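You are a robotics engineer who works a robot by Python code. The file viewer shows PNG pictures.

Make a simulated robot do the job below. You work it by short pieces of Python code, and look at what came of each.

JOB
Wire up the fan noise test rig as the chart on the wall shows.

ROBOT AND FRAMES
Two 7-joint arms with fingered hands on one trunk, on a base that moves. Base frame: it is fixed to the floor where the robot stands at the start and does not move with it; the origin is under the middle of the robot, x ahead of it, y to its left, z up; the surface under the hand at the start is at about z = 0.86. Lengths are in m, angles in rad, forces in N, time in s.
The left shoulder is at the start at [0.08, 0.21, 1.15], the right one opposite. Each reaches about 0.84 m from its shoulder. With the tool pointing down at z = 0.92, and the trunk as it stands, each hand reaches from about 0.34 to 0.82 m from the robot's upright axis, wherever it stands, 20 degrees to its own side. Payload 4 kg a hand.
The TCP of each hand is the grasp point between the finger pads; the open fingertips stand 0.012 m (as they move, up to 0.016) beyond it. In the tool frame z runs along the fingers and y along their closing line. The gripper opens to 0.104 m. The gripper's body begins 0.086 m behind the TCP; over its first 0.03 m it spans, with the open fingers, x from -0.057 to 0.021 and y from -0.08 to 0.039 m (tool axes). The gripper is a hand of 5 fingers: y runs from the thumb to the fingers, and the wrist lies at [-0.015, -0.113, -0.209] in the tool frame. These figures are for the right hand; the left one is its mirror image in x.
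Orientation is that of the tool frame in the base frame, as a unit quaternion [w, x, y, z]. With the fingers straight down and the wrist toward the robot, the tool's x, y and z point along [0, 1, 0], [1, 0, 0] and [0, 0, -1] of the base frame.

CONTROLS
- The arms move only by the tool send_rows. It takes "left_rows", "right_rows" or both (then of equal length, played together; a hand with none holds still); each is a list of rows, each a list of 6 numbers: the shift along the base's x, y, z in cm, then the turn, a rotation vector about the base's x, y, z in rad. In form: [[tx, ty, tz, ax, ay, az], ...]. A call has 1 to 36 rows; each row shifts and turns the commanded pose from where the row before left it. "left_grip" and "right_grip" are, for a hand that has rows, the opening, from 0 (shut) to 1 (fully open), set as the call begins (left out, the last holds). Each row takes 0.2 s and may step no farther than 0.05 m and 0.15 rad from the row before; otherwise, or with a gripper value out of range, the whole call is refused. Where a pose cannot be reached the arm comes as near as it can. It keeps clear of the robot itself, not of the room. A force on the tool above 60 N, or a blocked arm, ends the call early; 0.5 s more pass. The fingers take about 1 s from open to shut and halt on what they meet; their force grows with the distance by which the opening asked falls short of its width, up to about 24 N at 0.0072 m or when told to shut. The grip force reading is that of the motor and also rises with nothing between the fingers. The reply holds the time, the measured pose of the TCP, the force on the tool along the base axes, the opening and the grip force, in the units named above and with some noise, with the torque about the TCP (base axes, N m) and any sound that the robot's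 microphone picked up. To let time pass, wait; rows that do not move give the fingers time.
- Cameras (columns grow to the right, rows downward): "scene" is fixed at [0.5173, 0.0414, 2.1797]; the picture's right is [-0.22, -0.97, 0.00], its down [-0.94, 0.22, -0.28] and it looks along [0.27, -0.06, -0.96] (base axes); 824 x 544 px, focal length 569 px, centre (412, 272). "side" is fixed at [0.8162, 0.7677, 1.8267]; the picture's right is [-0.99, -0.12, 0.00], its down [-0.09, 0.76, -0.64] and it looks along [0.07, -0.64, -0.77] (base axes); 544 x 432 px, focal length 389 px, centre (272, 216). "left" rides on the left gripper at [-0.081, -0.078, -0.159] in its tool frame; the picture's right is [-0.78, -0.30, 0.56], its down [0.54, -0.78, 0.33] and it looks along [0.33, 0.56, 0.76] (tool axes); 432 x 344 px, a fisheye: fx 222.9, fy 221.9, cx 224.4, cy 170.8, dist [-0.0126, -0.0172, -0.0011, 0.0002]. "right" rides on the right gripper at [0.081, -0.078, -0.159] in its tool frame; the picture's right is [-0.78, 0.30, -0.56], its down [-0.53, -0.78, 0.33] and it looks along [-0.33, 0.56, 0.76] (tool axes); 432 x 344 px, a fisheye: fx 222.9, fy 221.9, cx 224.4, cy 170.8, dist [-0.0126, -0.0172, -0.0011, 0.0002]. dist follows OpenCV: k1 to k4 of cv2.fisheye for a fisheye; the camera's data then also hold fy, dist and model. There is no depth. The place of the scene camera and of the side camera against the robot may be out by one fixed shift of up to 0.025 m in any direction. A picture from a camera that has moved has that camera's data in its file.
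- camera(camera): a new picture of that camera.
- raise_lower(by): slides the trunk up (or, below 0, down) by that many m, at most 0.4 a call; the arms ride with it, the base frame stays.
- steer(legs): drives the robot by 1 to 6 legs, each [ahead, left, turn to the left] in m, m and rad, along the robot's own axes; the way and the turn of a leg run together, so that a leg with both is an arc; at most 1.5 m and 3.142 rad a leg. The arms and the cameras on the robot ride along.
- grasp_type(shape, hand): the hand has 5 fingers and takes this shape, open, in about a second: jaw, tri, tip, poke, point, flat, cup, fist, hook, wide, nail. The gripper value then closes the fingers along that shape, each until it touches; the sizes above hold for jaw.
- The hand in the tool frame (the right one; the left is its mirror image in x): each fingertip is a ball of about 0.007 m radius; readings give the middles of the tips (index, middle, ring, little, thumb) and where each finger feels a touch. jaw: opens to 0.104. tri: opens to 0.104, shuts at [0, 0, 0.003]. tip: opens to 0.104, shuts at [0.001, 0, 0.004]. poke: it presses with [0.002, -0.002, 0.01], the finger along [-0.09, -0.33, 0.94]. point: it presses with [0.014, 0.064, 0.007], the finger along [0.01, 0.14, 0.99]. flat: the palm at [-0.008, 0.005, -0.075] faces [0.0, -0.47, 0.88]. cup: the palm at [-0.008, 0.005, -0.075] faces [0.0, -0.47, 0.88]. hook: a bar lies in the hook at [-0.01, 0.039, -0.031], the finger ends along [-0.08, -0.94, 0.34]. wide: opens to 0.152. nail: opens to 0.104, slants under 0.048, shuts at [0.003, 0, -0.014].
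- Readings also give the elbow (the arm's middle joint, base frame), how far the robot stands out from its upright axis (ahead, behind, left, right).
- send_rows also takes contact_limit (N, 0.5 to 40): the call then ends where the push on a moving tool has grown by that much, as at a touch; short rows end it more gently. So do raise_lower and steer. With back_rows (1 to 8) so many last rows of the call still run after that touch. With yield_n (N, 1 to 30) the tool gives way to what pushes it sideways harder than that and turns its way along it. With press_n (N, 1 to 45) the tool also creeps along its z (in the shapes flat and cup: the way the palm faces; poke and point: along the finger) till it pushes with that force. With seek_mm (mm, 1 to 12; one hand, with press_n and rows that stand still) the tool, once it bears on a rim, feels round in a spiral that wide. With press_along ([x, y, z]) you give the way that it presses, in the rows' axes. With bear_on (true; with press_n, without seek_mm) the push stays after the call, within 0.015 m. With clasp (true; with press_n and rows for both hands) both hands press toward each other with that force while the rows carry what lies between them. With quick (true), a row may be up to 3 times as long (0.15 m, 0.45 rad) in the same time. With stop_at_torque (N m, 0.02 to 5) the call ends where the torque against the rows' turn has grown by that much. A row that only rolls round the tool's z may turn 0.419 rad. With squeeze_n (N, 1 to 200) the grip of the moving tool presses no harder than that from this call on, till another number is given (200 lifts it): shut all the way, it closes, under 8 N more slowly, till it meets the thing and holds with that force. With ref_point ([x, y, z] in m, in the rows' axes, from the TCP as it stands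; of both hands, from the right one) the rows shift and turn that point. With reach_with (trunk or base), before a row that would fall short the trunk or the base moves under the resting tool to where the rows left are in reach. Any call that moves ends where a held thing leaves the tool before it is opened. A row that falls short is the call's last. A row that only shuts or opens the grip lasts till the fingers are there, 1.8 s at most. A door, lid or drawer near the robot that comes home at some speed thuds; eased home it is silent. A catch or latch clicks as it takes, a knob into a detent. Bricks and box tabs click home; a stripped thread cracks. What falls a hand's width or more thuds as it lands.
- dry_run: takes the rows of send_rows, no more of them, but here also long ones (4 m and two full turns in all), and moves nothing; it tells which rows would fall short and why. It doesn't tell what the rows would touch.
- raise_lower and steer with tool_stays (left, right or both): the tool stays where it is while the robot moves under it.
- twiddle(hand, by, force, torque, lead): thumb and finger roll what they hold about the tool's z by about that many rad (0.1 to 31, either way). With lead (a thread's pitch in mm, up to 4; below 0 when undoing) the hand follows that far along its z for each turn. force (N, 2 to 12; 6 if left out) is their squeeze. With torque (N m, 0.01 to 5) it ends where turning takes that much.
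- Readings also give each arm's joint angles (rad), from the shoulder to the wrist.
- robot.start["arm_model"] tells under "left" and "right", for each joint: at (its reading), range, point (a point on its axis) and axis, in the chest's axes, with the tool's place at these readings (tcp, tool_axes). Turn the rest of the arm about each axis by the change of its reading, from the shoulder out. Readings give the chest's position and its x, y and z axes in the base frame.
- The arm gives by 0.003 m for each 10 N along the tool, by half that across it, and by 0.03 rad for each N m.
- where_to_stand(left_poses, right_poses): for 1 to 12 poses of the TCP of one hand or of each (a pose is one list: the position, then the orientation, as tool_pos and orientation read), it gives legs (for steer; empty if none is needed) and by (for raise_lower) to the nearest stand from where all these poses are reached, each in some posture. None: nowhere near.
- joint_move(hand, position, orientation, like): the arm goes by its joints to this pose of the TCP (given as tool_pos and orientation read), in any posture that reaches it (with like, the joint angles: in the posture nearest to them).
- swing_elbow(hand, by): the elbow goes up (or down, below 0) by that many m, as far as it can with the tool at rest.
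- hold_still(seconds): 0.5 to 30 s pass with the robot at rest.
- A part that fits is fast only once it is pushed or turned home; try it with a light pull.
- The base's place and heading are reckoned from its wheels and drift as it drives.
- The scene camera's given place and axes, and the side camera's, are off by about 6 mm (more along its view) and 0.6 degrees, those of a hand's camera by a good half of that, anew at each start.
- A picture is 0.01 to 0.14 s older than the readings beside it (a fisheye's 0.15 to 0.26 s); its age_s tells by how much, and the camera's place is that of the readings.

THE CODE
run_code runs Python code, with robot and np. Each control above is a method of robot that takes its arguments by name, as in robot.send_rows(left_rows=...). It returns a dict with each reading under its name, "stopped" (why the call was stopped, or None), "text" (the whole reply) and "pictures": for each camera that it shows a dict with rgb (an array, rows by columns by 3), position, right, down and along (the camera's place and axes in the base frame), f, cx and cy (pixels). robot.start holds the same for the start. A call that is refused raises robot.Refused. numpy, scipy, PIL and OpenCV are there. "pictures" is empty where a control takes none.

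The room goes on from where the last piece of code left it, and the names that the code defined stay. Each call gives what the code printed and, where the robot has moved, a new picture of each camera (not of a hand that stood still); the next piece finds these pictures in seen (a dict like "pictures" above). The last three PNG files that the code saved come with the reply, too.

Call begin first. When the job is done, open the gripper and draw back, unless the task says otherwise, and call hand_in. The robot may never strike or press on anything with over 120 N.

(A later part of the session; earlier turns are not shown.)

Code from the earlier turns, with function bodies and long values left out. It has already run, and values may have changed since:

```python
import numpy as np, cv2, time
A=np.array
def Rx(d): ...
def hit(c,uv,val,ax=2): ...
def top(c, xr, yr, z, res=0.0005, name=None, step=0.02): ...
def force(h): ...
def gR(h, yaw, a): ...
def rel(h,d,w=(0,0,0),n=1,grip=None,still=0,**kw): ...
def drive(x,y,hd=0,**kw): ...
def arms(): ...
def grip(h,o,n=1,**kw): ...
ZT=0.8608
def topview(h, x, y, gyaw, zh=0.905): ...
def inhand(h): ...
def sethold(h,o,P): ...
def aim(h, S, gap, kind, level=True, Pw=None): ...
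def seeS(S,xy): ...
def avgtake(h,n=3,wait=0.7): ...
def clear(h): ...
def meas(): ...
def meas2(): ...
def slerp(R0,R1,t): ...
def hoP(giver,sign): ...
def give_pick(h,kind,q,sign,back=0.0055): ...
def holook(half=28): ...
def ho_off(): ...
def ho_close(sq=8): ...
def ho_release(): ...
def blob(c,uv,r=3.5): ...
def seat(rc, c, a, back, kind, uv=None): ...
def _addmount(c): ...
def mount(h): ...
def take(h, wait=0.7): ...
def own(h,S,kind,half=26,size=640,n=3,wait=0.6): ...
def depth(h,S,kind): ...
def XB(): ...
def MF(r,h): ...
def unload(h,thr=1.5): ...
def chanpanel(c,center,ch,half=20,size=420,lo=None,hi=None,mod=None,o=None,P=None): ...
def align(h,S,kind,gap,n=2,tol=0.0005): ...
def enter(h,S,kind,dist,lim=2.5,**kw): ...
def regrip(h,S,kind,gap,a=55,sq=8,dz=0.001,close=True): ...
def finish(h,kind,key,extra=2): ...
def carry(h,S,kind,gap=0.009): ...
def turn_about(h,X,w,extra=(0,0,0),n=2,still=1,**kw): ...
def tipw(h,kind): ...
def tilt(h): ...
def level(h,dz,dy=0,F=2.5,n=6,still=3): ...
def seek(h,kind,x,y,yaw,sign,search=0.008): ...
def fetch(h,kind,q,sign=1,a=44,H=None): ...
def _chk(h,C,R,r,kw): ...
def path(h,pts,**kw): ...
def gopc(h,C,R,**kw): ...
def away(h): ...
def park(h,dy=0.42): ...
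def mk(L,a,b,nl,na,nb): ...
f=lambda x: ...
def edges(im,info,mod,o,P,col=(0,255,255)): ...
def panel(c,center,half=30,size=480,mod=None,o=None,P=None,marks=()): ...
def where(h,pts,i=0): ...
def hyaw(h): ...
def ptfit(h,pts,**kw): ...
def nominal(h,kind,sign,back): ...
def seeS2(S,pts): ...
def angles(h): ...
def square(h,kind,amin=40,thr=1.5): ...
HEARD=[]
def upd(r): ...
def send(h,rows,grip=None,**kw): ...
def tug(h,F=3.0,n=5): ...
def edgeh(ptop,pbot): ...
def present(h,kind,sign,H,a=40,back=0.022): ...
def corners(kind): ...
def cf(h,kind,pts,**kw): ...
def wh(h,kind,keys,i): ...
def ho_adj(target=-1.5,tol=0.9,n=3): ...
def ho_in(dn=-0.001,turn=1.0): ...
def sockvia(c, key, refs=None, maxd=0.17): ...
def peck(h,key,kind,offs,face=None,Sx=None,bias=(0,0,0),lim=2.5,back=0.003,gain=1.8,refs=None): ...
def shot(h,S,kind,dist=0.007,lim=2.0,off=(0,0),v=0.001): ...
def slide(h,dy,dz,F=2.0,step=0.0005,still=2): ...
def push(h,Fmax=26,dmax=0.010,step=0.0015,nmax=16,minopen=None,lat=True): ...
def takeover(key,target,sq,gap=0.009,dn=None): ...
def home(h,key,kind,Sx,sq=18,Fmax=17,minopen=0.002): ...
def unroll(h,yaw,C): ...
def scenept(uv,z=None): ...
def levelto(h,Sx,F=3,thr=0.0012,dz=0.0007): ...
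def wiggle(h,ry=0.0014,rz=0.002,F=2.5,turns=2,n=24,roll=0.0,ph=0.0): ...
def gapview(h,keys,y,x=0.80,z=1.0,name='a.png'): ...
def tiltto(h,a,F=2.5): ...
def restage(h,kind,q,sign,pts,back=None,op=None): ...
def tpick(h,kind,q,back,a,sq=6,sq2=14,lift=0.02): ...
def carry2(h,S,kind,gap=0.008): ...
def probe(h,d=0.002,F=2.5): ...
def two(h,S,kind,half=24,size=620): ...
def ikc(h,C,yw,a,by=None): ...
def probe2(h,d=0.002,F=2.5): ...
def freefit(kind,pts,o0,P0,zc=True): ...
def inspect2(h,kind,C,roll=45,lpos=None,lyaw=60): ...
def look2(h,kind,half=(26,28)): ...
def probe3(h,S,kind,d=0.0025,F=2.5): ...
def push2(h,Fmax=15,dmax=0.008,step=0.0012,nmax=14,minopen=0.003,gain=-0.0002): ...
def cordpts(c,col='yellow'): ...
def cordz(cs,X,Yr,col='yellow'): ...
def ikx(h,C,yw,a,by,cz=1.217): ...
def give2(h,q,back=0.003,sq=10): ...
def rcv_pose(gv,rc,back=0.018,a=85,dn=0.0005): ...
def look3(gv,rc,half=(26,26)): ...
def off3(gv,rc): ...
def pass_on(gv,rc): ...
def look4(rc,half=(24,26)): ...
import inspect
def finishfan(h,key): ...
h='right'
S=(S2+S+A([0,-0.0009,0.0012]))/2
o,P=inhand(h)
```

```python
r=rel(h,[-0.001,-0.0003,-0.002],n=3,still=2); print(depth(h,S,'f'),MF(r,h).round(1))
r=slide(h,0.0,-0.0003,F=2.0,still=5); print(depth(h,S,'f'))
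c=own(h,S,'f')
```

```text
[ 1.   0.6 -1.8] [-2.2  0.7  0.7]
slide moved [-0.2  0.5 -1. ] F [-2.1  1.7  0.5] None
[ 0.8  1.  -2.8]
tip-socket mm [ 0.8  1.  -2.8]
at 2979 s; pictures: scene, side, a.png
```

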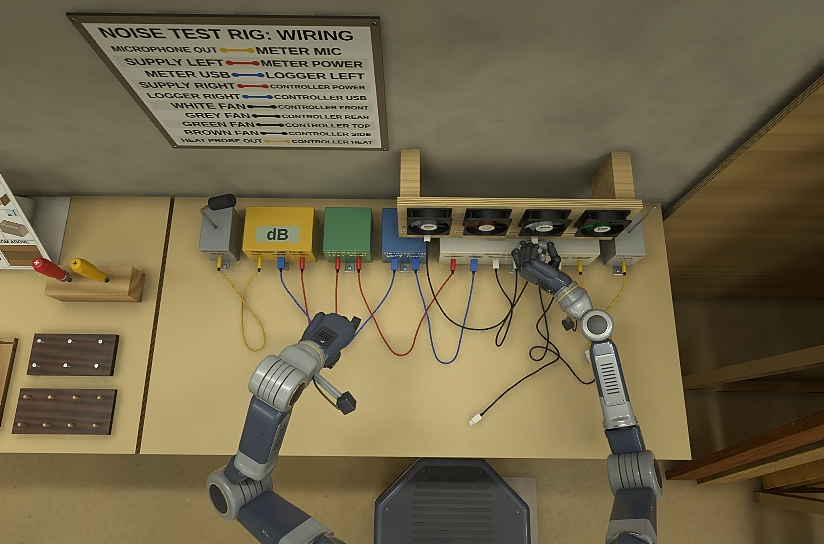

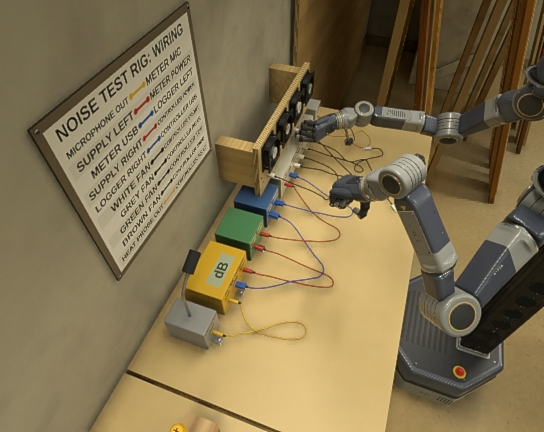

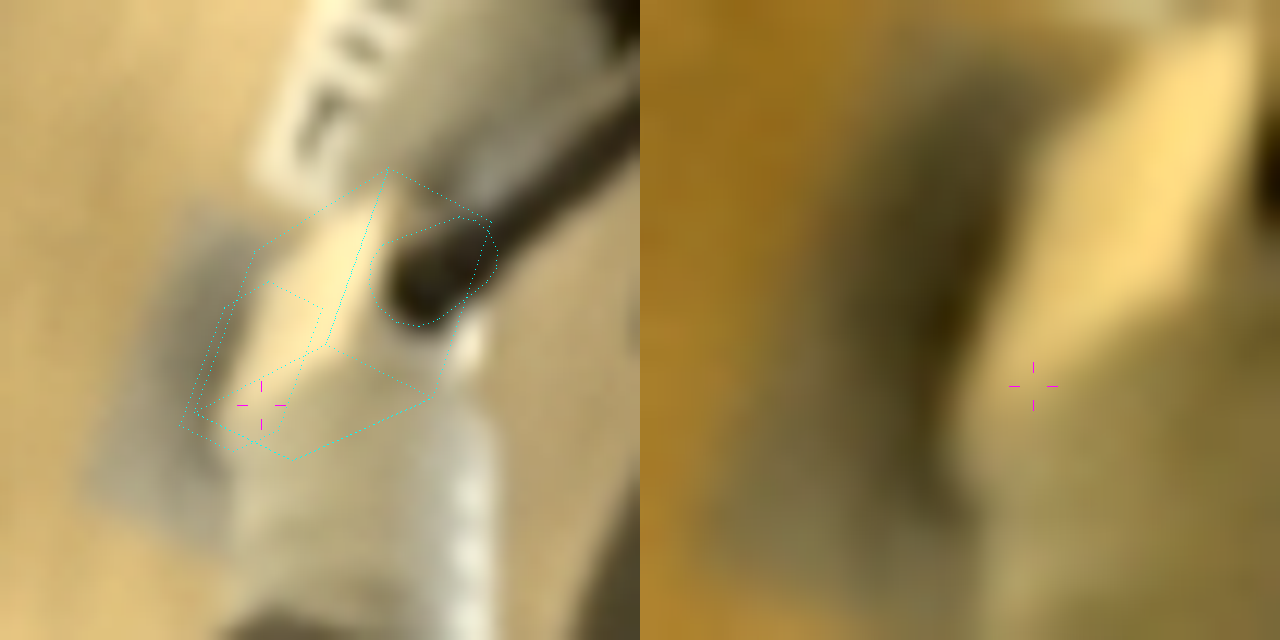

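```python
r=slide(h,0.0012,0.0005,F=2.5,still=3); print(depth(h,S,'f'))
wiggle(h,ry=0.0014,rz=0.0015,F=3.0); print(depth(h,S,'f'))
c=own(h,S,'f')
```

```text
slide moved [0.2 0.4 0.5] F [-2.1 -1.1 -0.1] None
[ 1.   1.4 -2.3]
wiggle moved [ 0.6  0.3 -1.4] F [-2.6 -1.1 -0.9] None
[ 1.6  1.6 -3.7]
tip-socket mm [ 1.6  1.7 -3.7]
at 2987 s; pictures: scene, side, a.png
```

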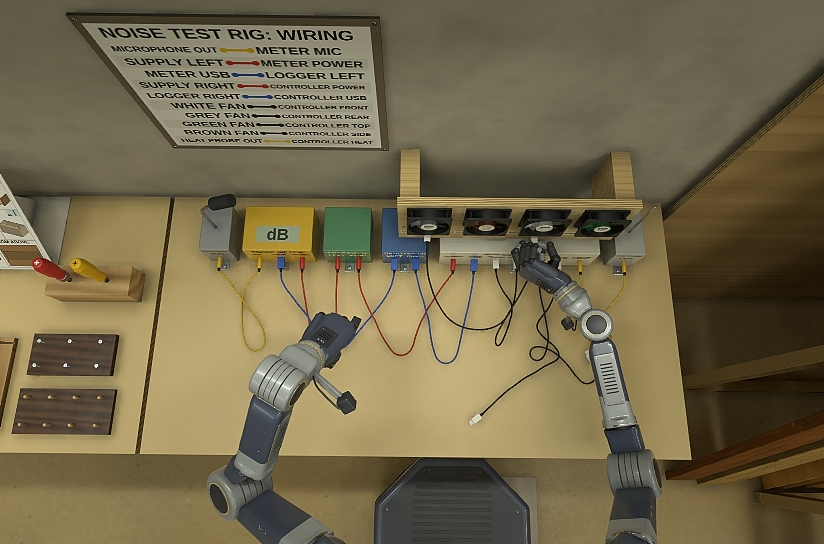

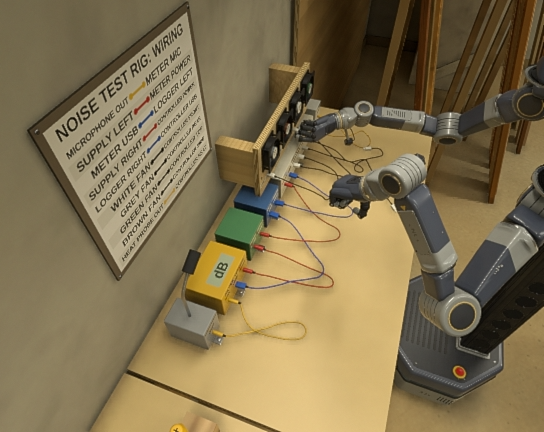

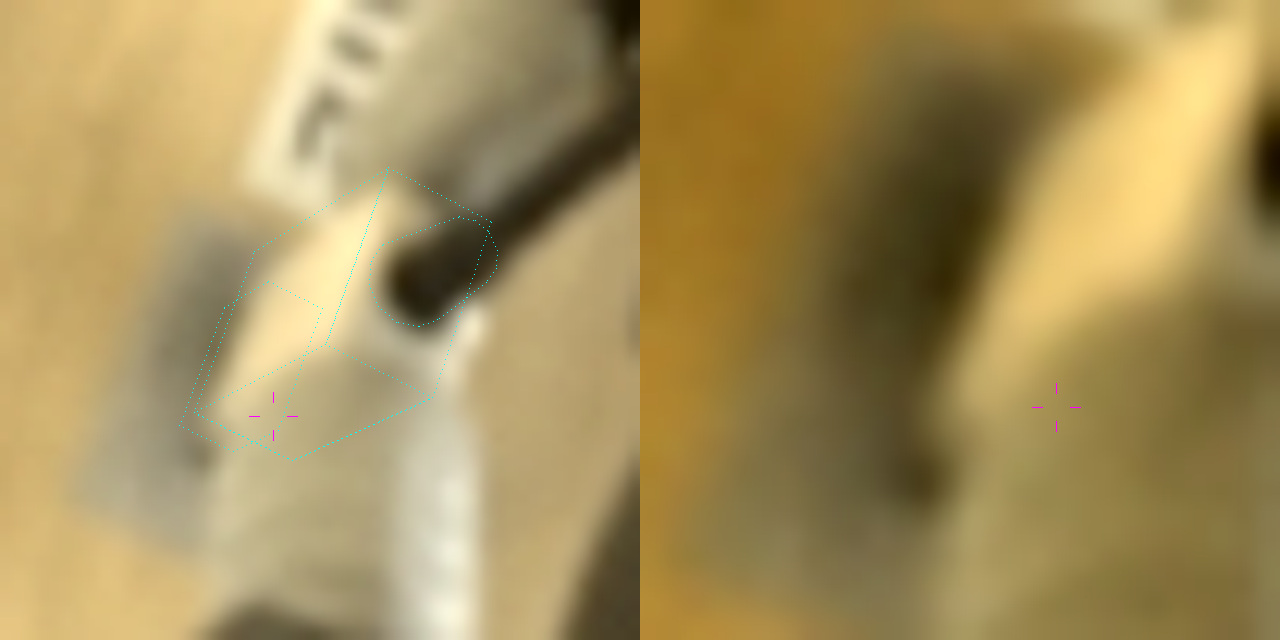

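```python
r=rel(h,[-0.003,0,0],n=3,still=2); print(MF(r,h).round(1),depth(h,S,'f'))
r=rel(h,[-0.005,0,0],n=3,still=2); print(MF(r,h).round(1),depth(h,S,'f'))
c=own(h,S,'f',n=5)
wh(h,'f',['blob','r+b','f+b','f-b','n-b','n-t'],0);wh(h,'f',['f+b','f-b','n-b','n-t','n+b'],1)
print(sockvia(c,'WHITE')-S)
```

```text
[-0.3  0.  -0.2] [ 0.1  1.3 -2.4]
[ 0.2 -0.1 -0.3] [-4.5  0.7 -2.3]
tip-socket mm [-4.4  0.9 -2. ]
0 {'blob': (421, 276), 'r+b': (389, 168), 'f+b': (255, 252), 'f-b': (194, 413), 'n-b': (180, 426), 'n-t': (233, 452)}
1 {'f+b': (1022, 102), 'f-b': (909, 401), 'n-b': (883, 425), 'n-t': (982, 473), 'n+b': (965, 206)}
[ 0.     -0.0018  0.0002]
at 2990 s; pictures: scene, right, side, a.png
```

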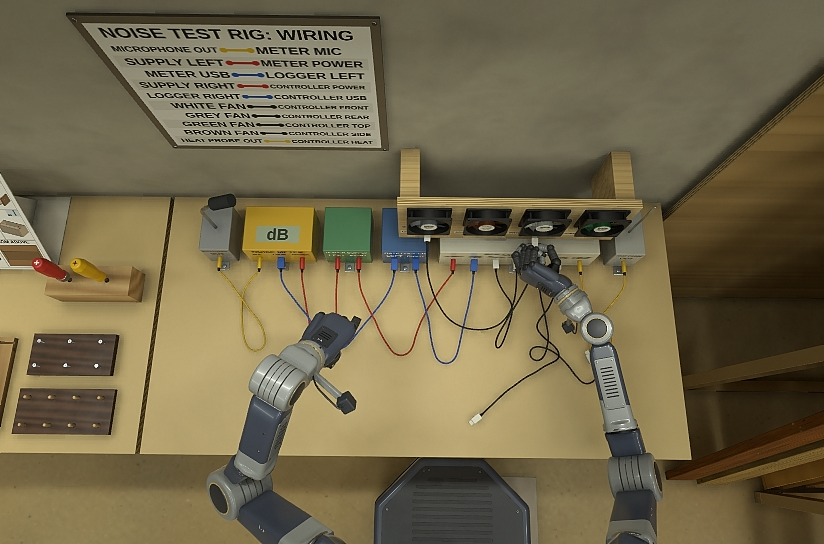

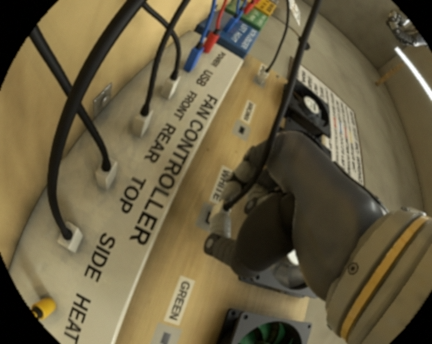

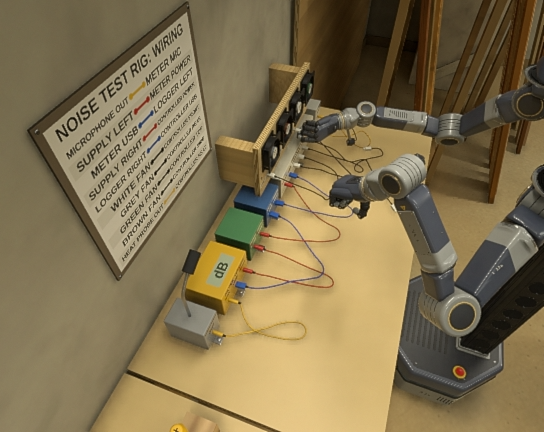

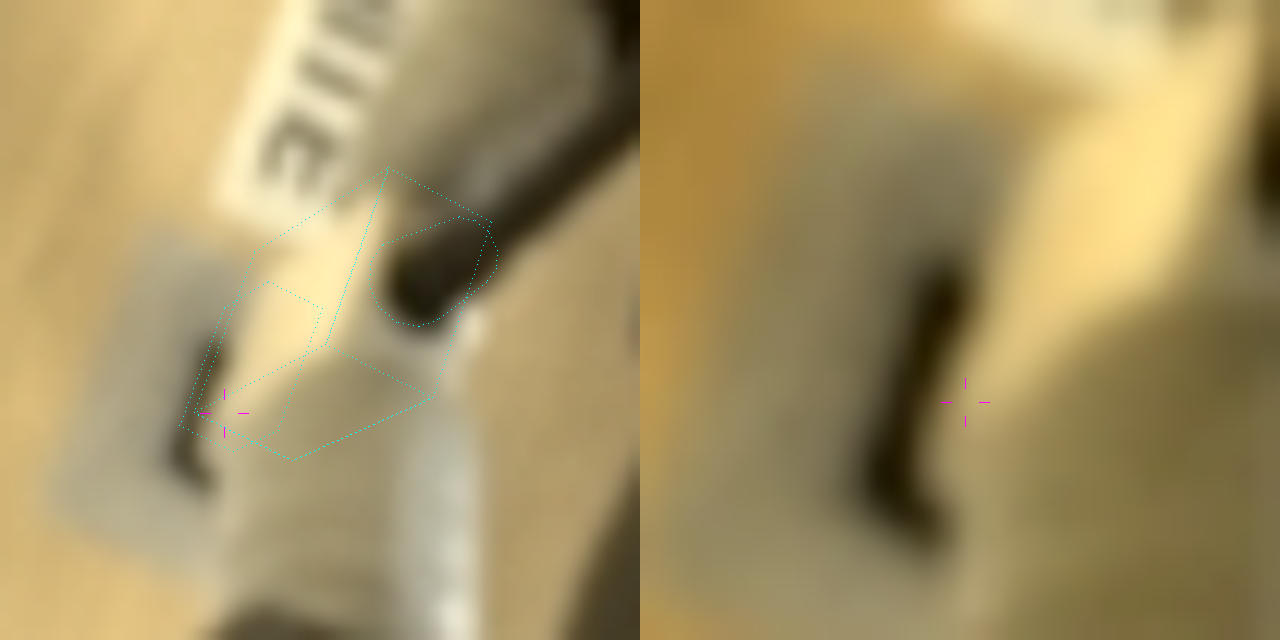

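```python
S2=seeS2(S,[((-0.00525,-0.0025),(850,503)),((0.00525,-0.0025),(925,256))])
cf(h,'f',[('blob',(430,284)),('r+b',(392,182)),('f+b',(1048,135)),('n-b',(925,458))],sp=(.0007,.002,.002),sa=(5,4),sr=1)
S=S2; print(depth(h,S,'f'),angles(h))
Ct,Rt=aim(h,S,0.004,'f'); gopc(h,Ct,Rt); print(depth(h,S,'f'),angles(h))
c=own(h,S,'f',n=5)
```

```text
socket seen off by [[0.0, -0.9, -0.6], [0.0, -0.2, -1.2]]
pt fit shift [ 0.  -0.4  0.9] pitch,yaw,roll [-2.5 -0.4 -0.2] res px [-0.2  0.2  0.2 -0.2  0.1 -0.1 -0.2  0.1]
[-4.4  0.8  0.9] [2.4 0.4 0. ]
[-4.6 -0.8 -1.1] [ 0.  -0.2 -0. ]
tip-socket mm [-4.6 -0.6 -1.2]
at 2992 s; pictures: scene, side, a.png
```

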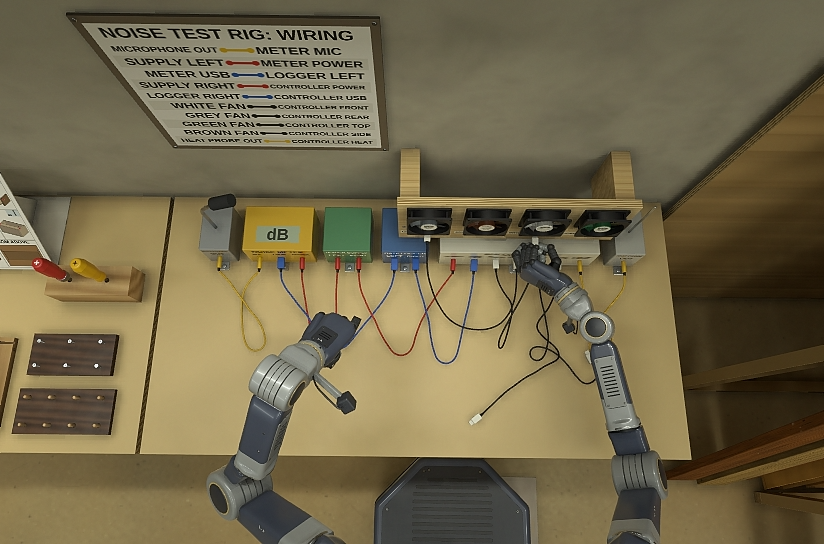

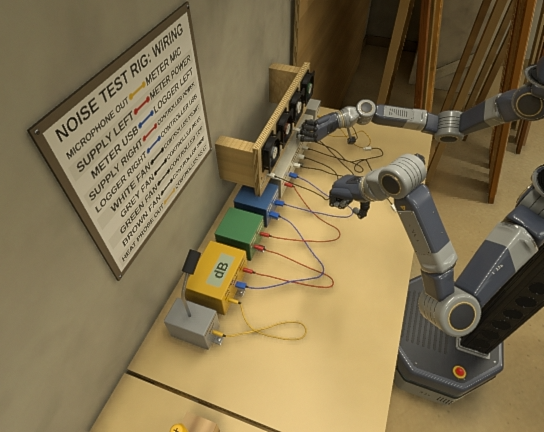

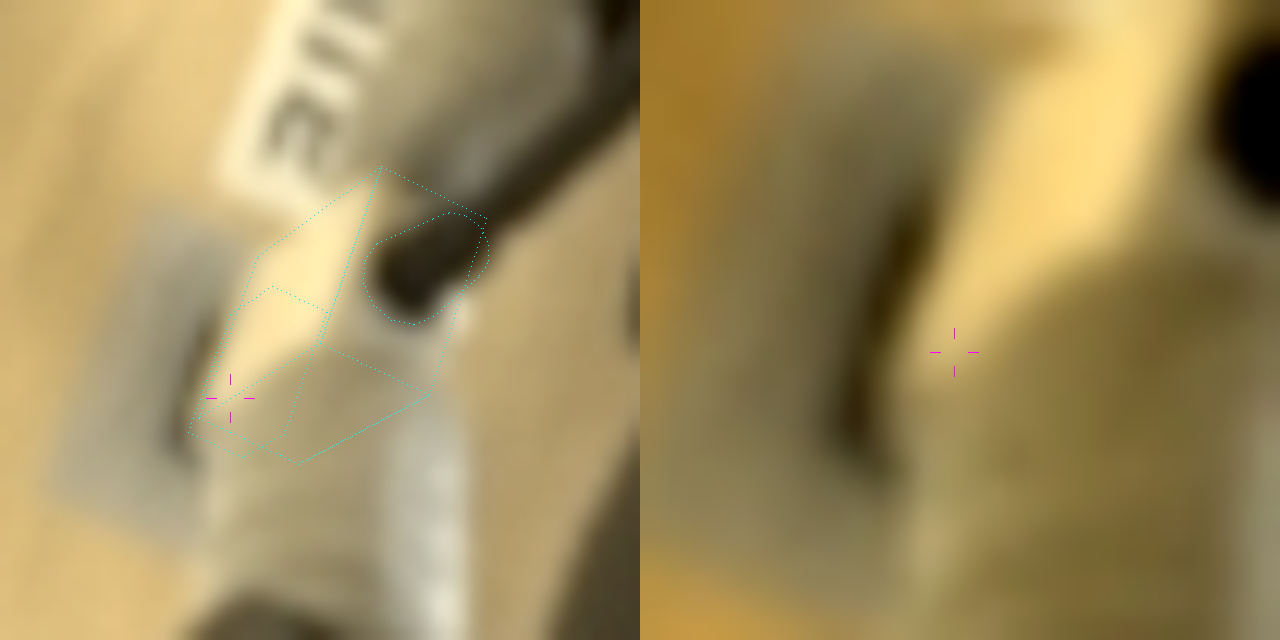

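```python
S2=seeS2(S,[((-0.00525,-0.0025),(826,450)),((0.00525,-0.0025),(903,195))])
S=S2; print(depth(h,S,'f'))
r=shot(h,S,'f',dist=0.006,off=(0,0))
c=own(h,S,'f',n=4)
```

```text
socket seen off by [[0.0, -0.9, -1.1], [0.0, 0.1, -1.8]]
[-4.6 -0.1  0.3]
offset [-4.6 -0.1  0.3]
depth [0.4 0.3 0.7] F [0.2 0.3 0. ] touch pinch [-26.    3.    1.8]
tip-socket mm [0.4 0.3 0.7]
at 2996 s; pictures: scene, right, side, a.png
```

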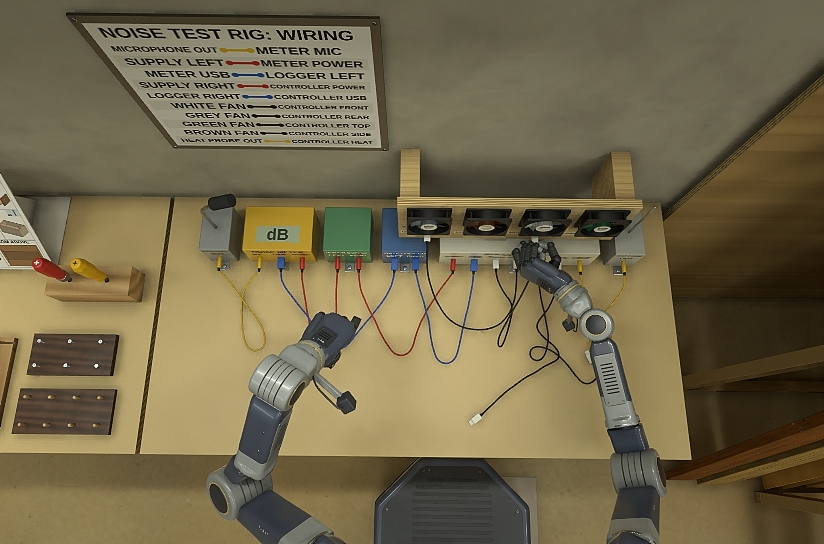

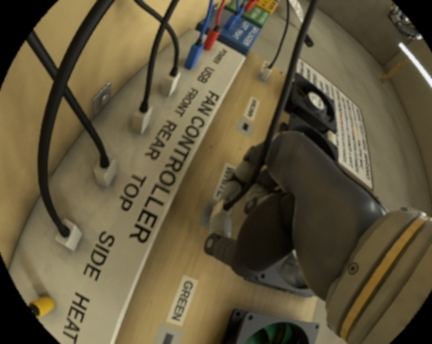

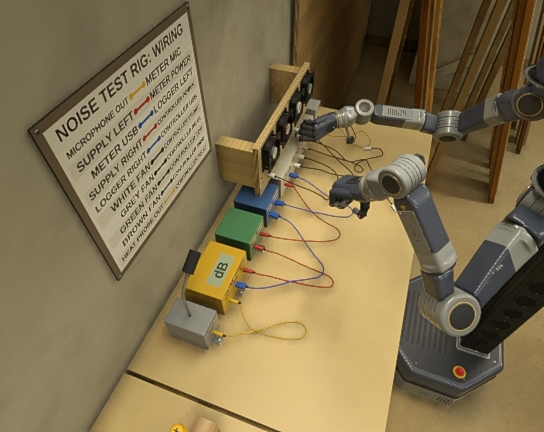

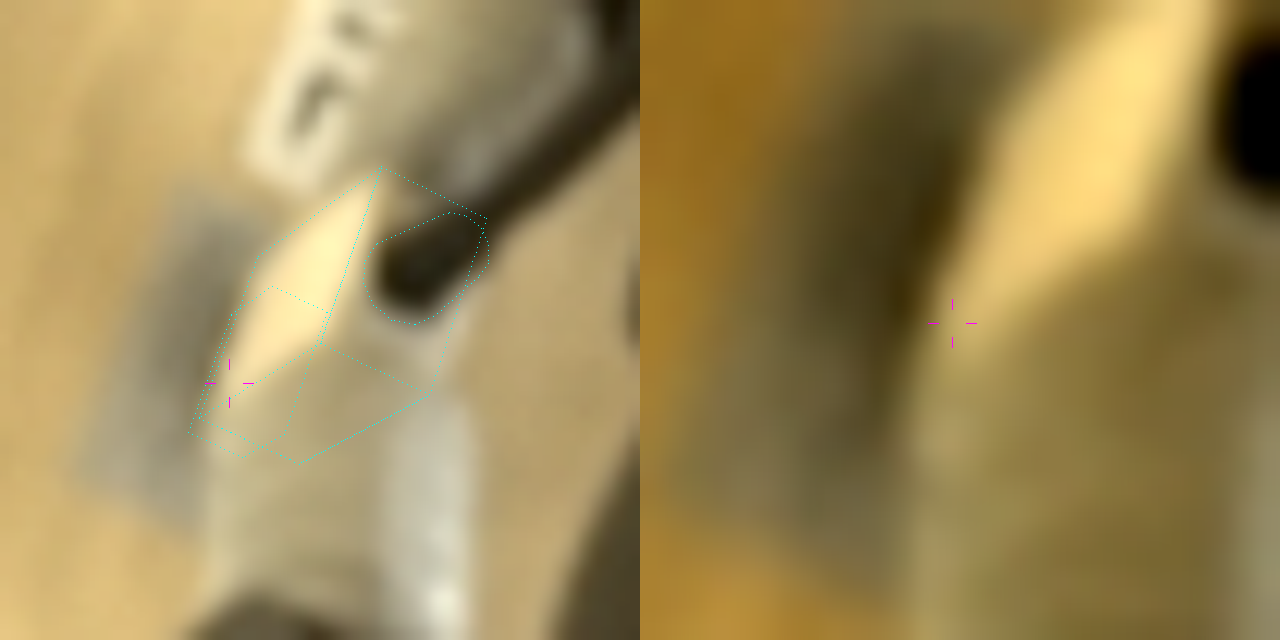

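```python
r=slide(h,0.0,0.0001,F=2.5,still=6); print(depth(h,S,'f'))
probe3(h,S,'f',d=0.0025)
c=own(h,S,'f',n=4)
```

```text
slide moved [0.4 0.1 0.3] F [-3.6 -0.2  0. ] None
[0.8 0.4 1. ]
  probe [-2.  -1.4  0.2] [2.4 1.  2.6]
  probe [-2.1  3.5  0.2] [ 1.9 -0.3  1.7]
  probe [-2.6  0.6  0.2] [2.1 0.  1.5]
tip-socket mm [2.1 0.  1.5]
at 3003 s; pictures: scene, side, a.png
```

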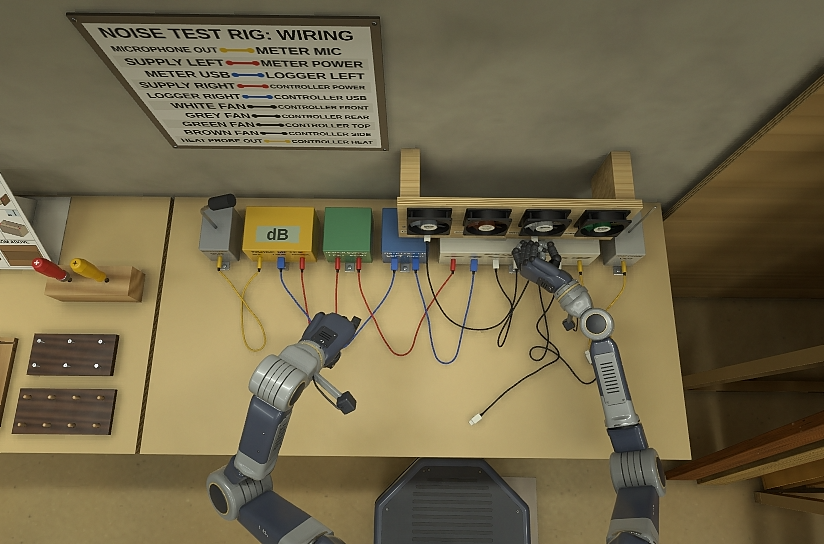

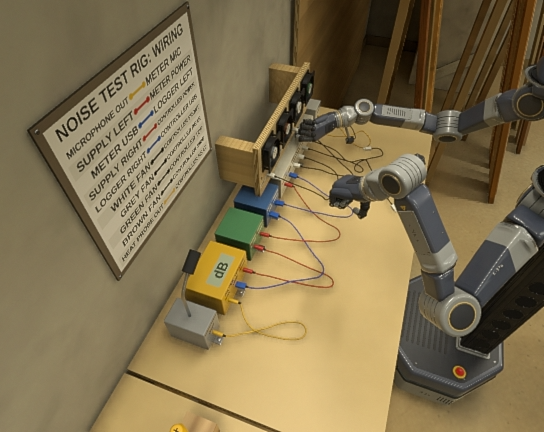

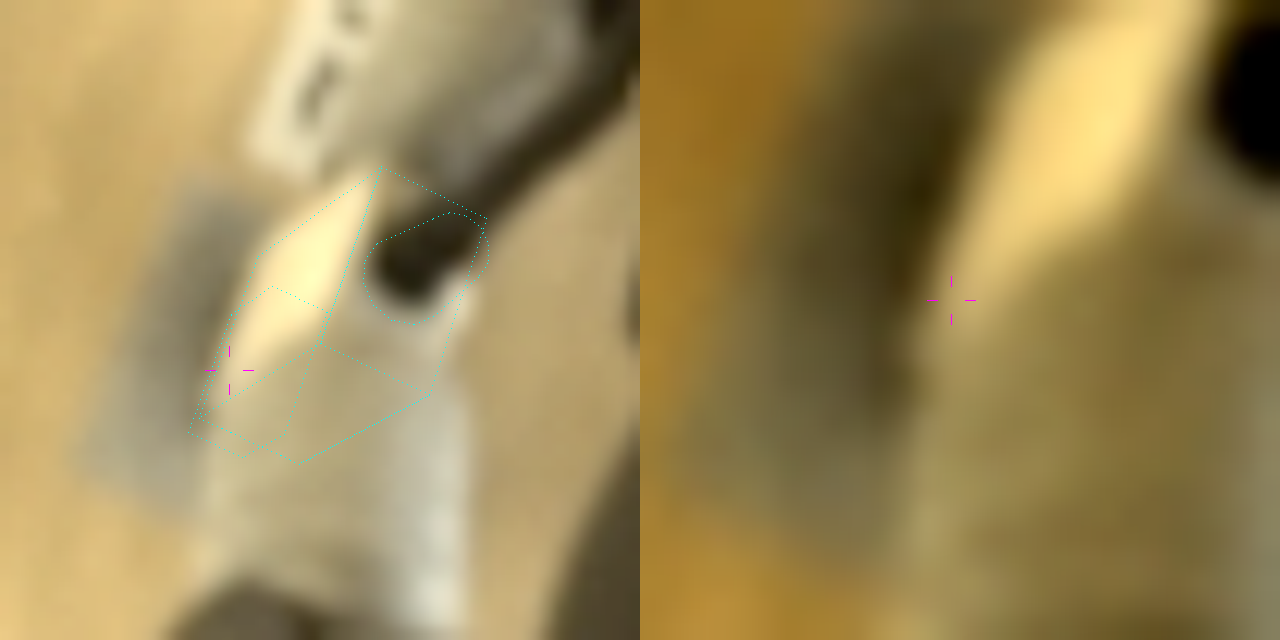

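```python
rel(h,[0,0.0005,0],n=1,still=1)
grip(h,0,3,squeeze_n=18)
ok=push2(h,Fmax=14,dmax=0.009); print(ok,HEARD[-2:],depth(h,S,'f'))
c=own(h,S,'f')
```

```text
>> heard: snap
push mm:N 0.3:5(0.1,0.0) 1.3:7(0.1,0.0) 1.7:8(-0.1,0.4) 3.5:8(-0.4,-0.4) 3.6:9(-0.5,0.1) 4.3:10(-1.1,-0.1) 6.8:8(-0.9,-0.0) 9.1:9(-1.1,-0.1) | lat [ 0.7 -0.3] open 0.0095 
True [(2883.6, 'heard: snap'), (3010.3, 'heard: snap')] [10.6  1.   1.1]
tip-socket mm [10.6  1.   1.1]
at 3012 s; pictures: scene, right, side, a.png
```

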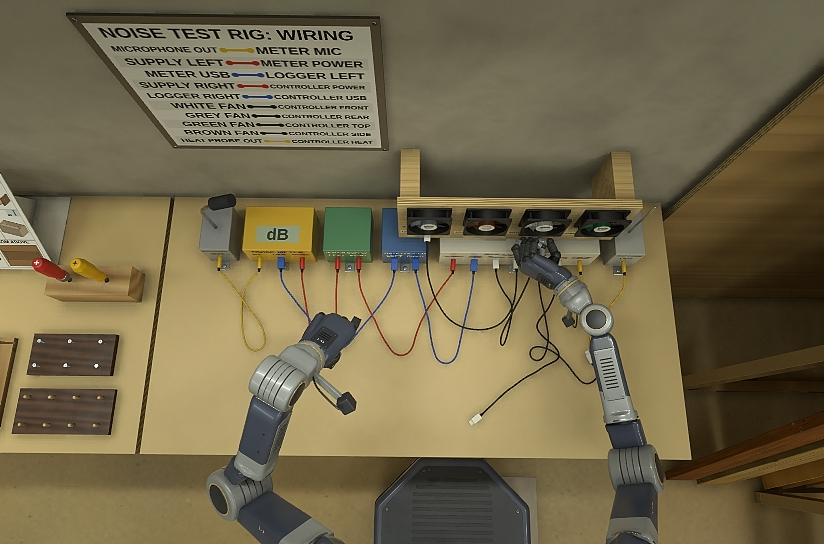

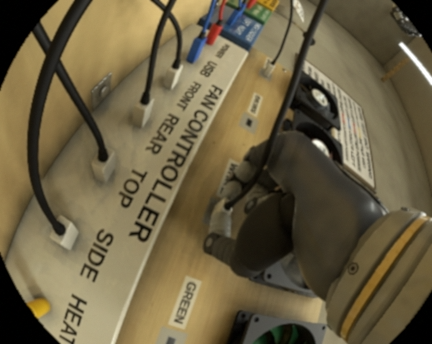

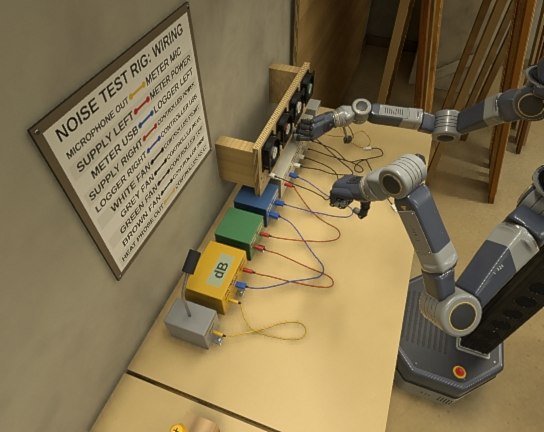

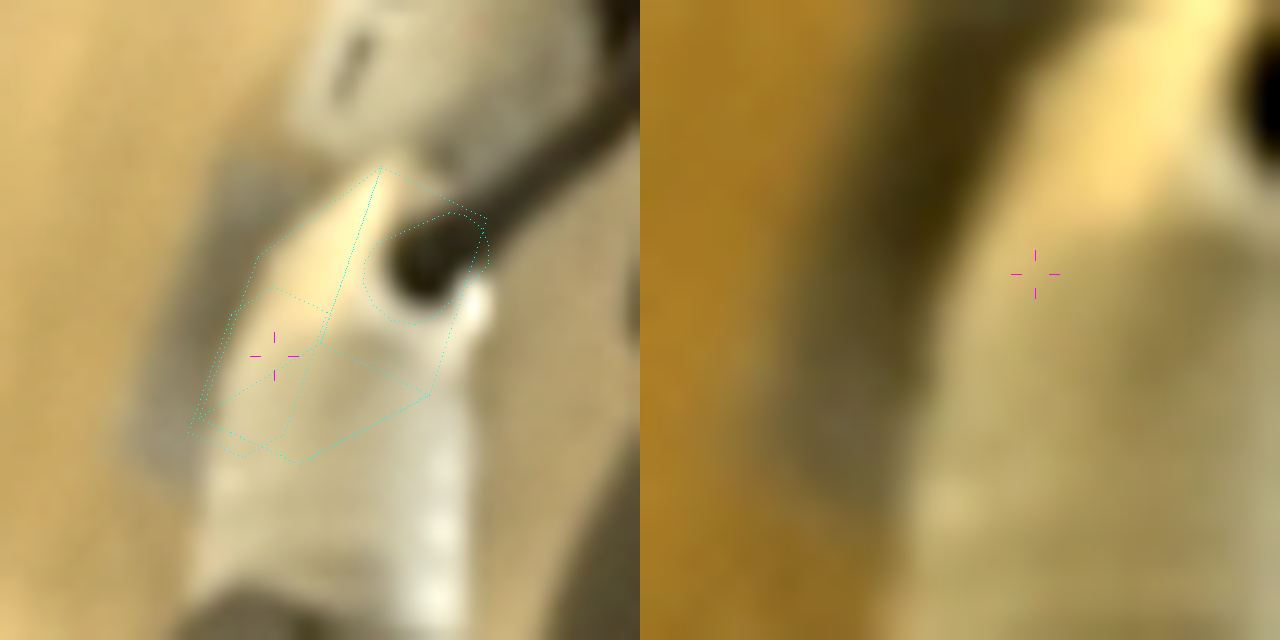

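```python
finishfan(h,'WHITE')
r=rel(h,[-0.05,0,0.05],n=5,still=1,contact_limit=4); print(r['stopped'])
c=take(h)
gopc('right',(0.68,-0.27,1.12),gR('right',0,65)); arms()
top(c,0.7,0.95,-0.3,0.2,0.99) if False else None
```

```text
extra [-10.7  -0.7  -0.2] [10.8 -1.  -0.8]
open 0.0262 [ 0.1 -0.3 -0.4]
None [-0.1 -0.3  0. ]
None [ 0.5 -0.1  0.2]
None
left tcp [0.64  0.271 1.106] elbow [0.389 0.436 1.088] q [0.958, 1.169, -0.761, 1.772, 1.227, -1.759, -0.037]
right tcp [ 0.692 -0.27   1.116] elbow [ 0.3   -0.412  1.003] q [1.229, 0.806, -0.841, 1.857, 1.475, -1.232, -1.813]
chest [0.1578 0.009  1.2219] base [ 0.1702 -0.0023  0.0654]
at 3027 s; pictures: scene, right, side
```

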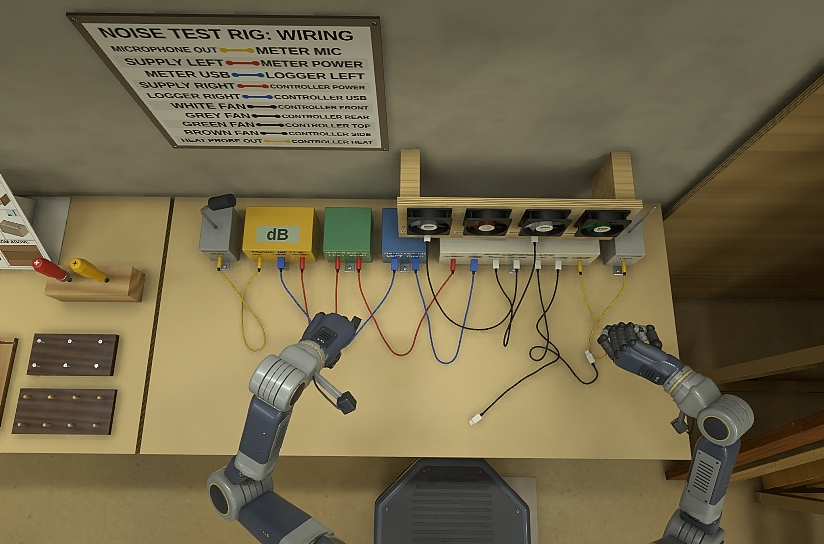

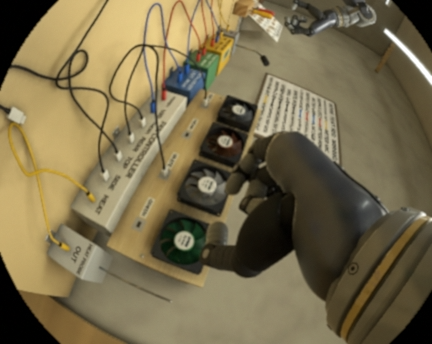

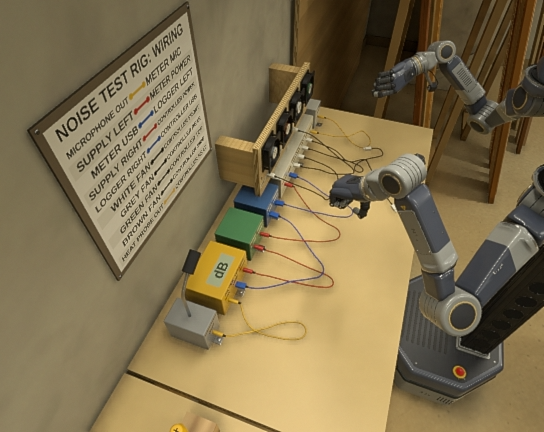

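```python
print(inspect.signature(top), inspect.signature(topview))
gopc('right',(0.62,-0.38,1.14),gR('right',0,65))
gopc('left',(0.66,0.05,1.06),gR('left',80,0))
gopc('left',(0.67,-0.07,1.0),gR('left',75,0))
c=avgtake('left'); arms()
from PIL import Image
Image.fromarray(c['rgb']).resize((1296,1032),Image.BICUBIC).save('a.png')
```

```text
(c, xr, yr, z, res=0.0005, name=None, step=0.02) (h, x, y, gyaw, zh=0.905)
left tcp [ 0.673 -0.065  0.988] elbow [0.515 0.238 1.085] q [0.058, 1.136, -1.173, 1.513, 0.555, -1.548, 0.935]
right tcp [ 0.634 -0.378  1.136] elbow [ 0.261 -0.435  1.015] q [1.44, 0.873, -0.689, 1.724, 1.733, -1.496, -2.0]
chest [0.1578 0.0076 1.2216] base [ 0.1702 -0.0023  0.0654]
at 3033 s; pictures: scene, right, left, side, a.png
```

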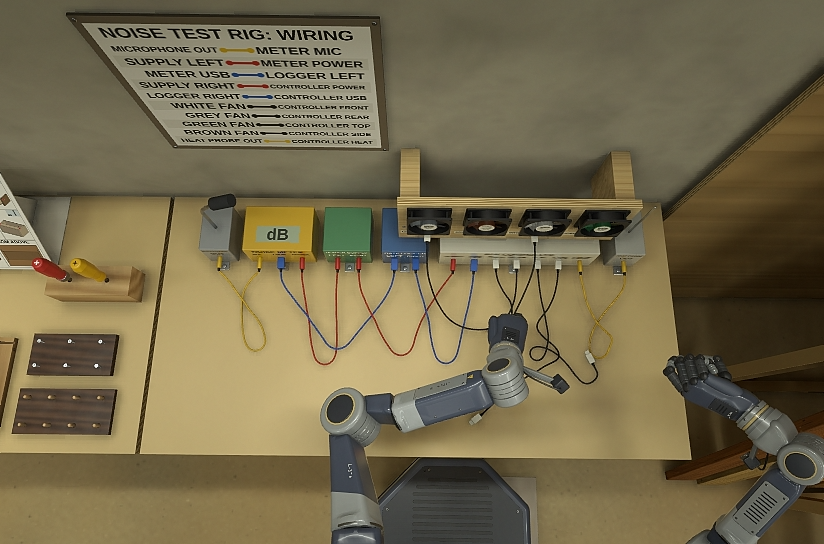

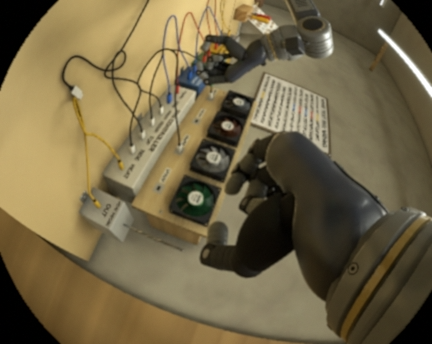

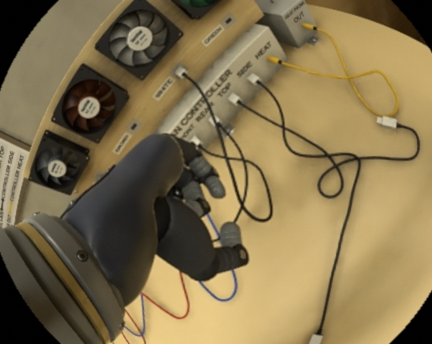

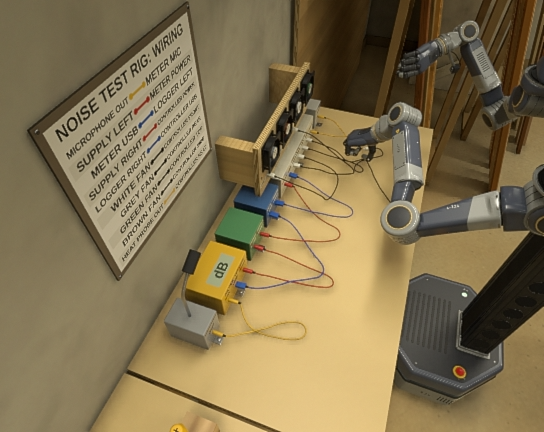

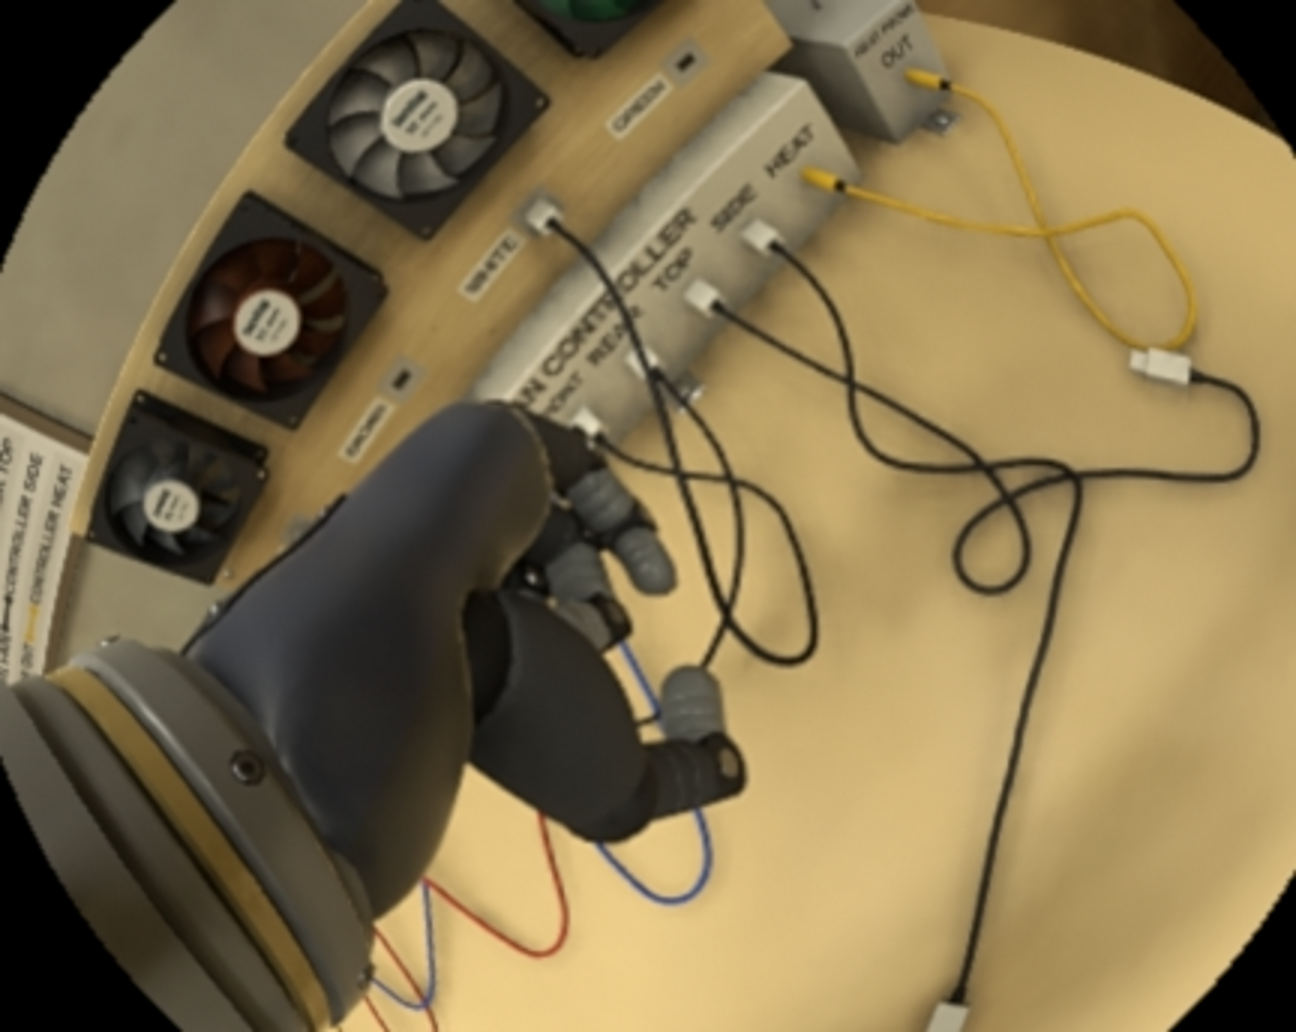

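```python
print(hit(c,A([945,1020])/3,ZT+0.004,2))
```

```text
[ 0.5172 -0.0107  0.8648]
at 3033 s; pictures: none, as the robot has not moved
```

```python
for by in (0.0,-0.06,-0.12,0.06):
    print(by,'pick',ikc('left',(0.51,0.0,0.868),122,0,by),'| view',ikc('left',(0.515,0.06,0.905),122,0,by)[0])
for by in (0.0,0.04,0.08):
    print(by,'brown',ikc('right',(0.89,-0.011,0.993),0,82,by))
    print(by,'green',ikc('right',(0.89,-0.251,0.993),0,82,by-0.2))
for by in (-0.12,-0.2,-0.3):
    print(by,'pickTOP',ikc('left',(0.67,-0.275,0.868),30,0,by))
```

```text
0.0 pick (0.46, array([ 1.  , -0.7 , -1.62,  1.89, -1.24, -1.45,  0.91]), array([0.14, 0.05, 0.97])) | view 0.45
-0.06 pick (0.5, array([ 0.9 , -0.65, -1.41,  2.06, -1.12, -1.39,  0.77]), array([0.13, 0.01, 0.96])) | view 0.31
-0.12 pick (0.37, array([ 0.85, -0.63, -1.18,  2.2 , -0.96, -1.32,  0.6 ]), array([ 0.12, -0.04,  0.96])) | view 0.21
0.06 pick (0.39, array([ 1.12, -0.76, -1.79,  1.7 , -1.33, -1.49,  1.04]), array([0.15, 0.09, 0.98])) | view 0.41
0.0 brown (1.12, array([ 0.4 ,  1.04, -1.37,  1.16,  0.18, -0.1 , -0.66]), array([ 0.49, -0.34,  1.04]))
0.0 green (1.08, array([ 0.52,  1.08, -1.46,  1.2 ,  0.4 , -0.04, -0.82]), array([ 0.48, -0.57,  1.05]))
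0.04 brown (1.08, array([ 0.52,  1.08, -1.46,  1.2 ,  0.4 , -0.04, -0.82]), array([ 0.48, -0.33,  1.05]))
0.04 green (0.98, array([ 0.62,  1.16, -1.58,  1.21,  0.66,  0.05, -0.97]), array([ 0.47, -0.55,  1.08]))
0.08 brown (0.98, array([ 0.62,  1.16, -1.58,  1.21,  0.66,  0.05, -0.97]), array([ 0.47, -0.31,  1.08]))
0.08 green (0.8, array([ 0.69,  1.29, -1.77,  1.21,  0.92,  0.18, -1.07]), array([ 0.47, -0.54,  1.12]))
-0.12 pickTOP (0.67, array([-0.9 ,  0.72,  0.52,  1.23,  0.05, -1.33, -0.65]), array([ 0.36, -0.07,  0.96]))
-0.2 pickTOP (0.55, array([-1.09,  1.53,  2.01,  1.41, -0.87, -1.1 , -1.71]), array([ 0.38, -0.27,  1.19]))
-0.3 pickTOP (0.53, array([-0.91,  1.54,  2.04,  1.55, -0.87, -1.28, -1.96]), array([ 0.43, -0.35,  1.2 ]))
at 3033 s; pictures: none, as the robot has not moved
```

```python
gopc('left',(0.60,0.20,1.10),gR('left',90,0))
gopc('right',(0.64,-0.29,1.13),gR('right',0,65))
drive(0.115,-0.2,0); arms()
q=seek('left','f',0.51,0.0,122,-1,search=0.015); print(q); arms()
```

```text
base [ 0.1107 -0.2053 -0.2784] None
left tcp [ 0.547 -0.005  1.083] elbow [0.318 0.263 1.126] q [1.049, 1.29, -1.084, 2.149, 1.04, -1.717, 0.84]
right tcp [ 0.602 -0.499  1.125] elbow [ 0.226 -0.615  0.999] q [1.321, 0.791, -0.813, 2.014, 1.492, -1.318, -1.728]
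chest [ 0.1112 -0.2247  1.2211] base [ 0.1107 -0.2053 -0.2784]
plug front [ 0.5097 -0.0013] yaw 127.4 cost 220
[  0.5097  -0.0013 127.4219]
left tcp [0.506 0.064 0.892] elbow [0.2   0.253 1.047] q [1.47, 0.929, -1.908, 2.168, 0.246, -1.513, 1.319]
right tcp [ 0.6   -0.498  1.126] elbow [ 0.226 -0.612  0.998] q [1.325, 0.784, -0.813, 2.016, 1.496, -1.318, -1.731]
chest [ 0.1111 -0.2237  1.2233] base [ 0.1107 -0.2049 -0.2784]
at 3042 s; pictures: scene, right, left, side, b.png
```

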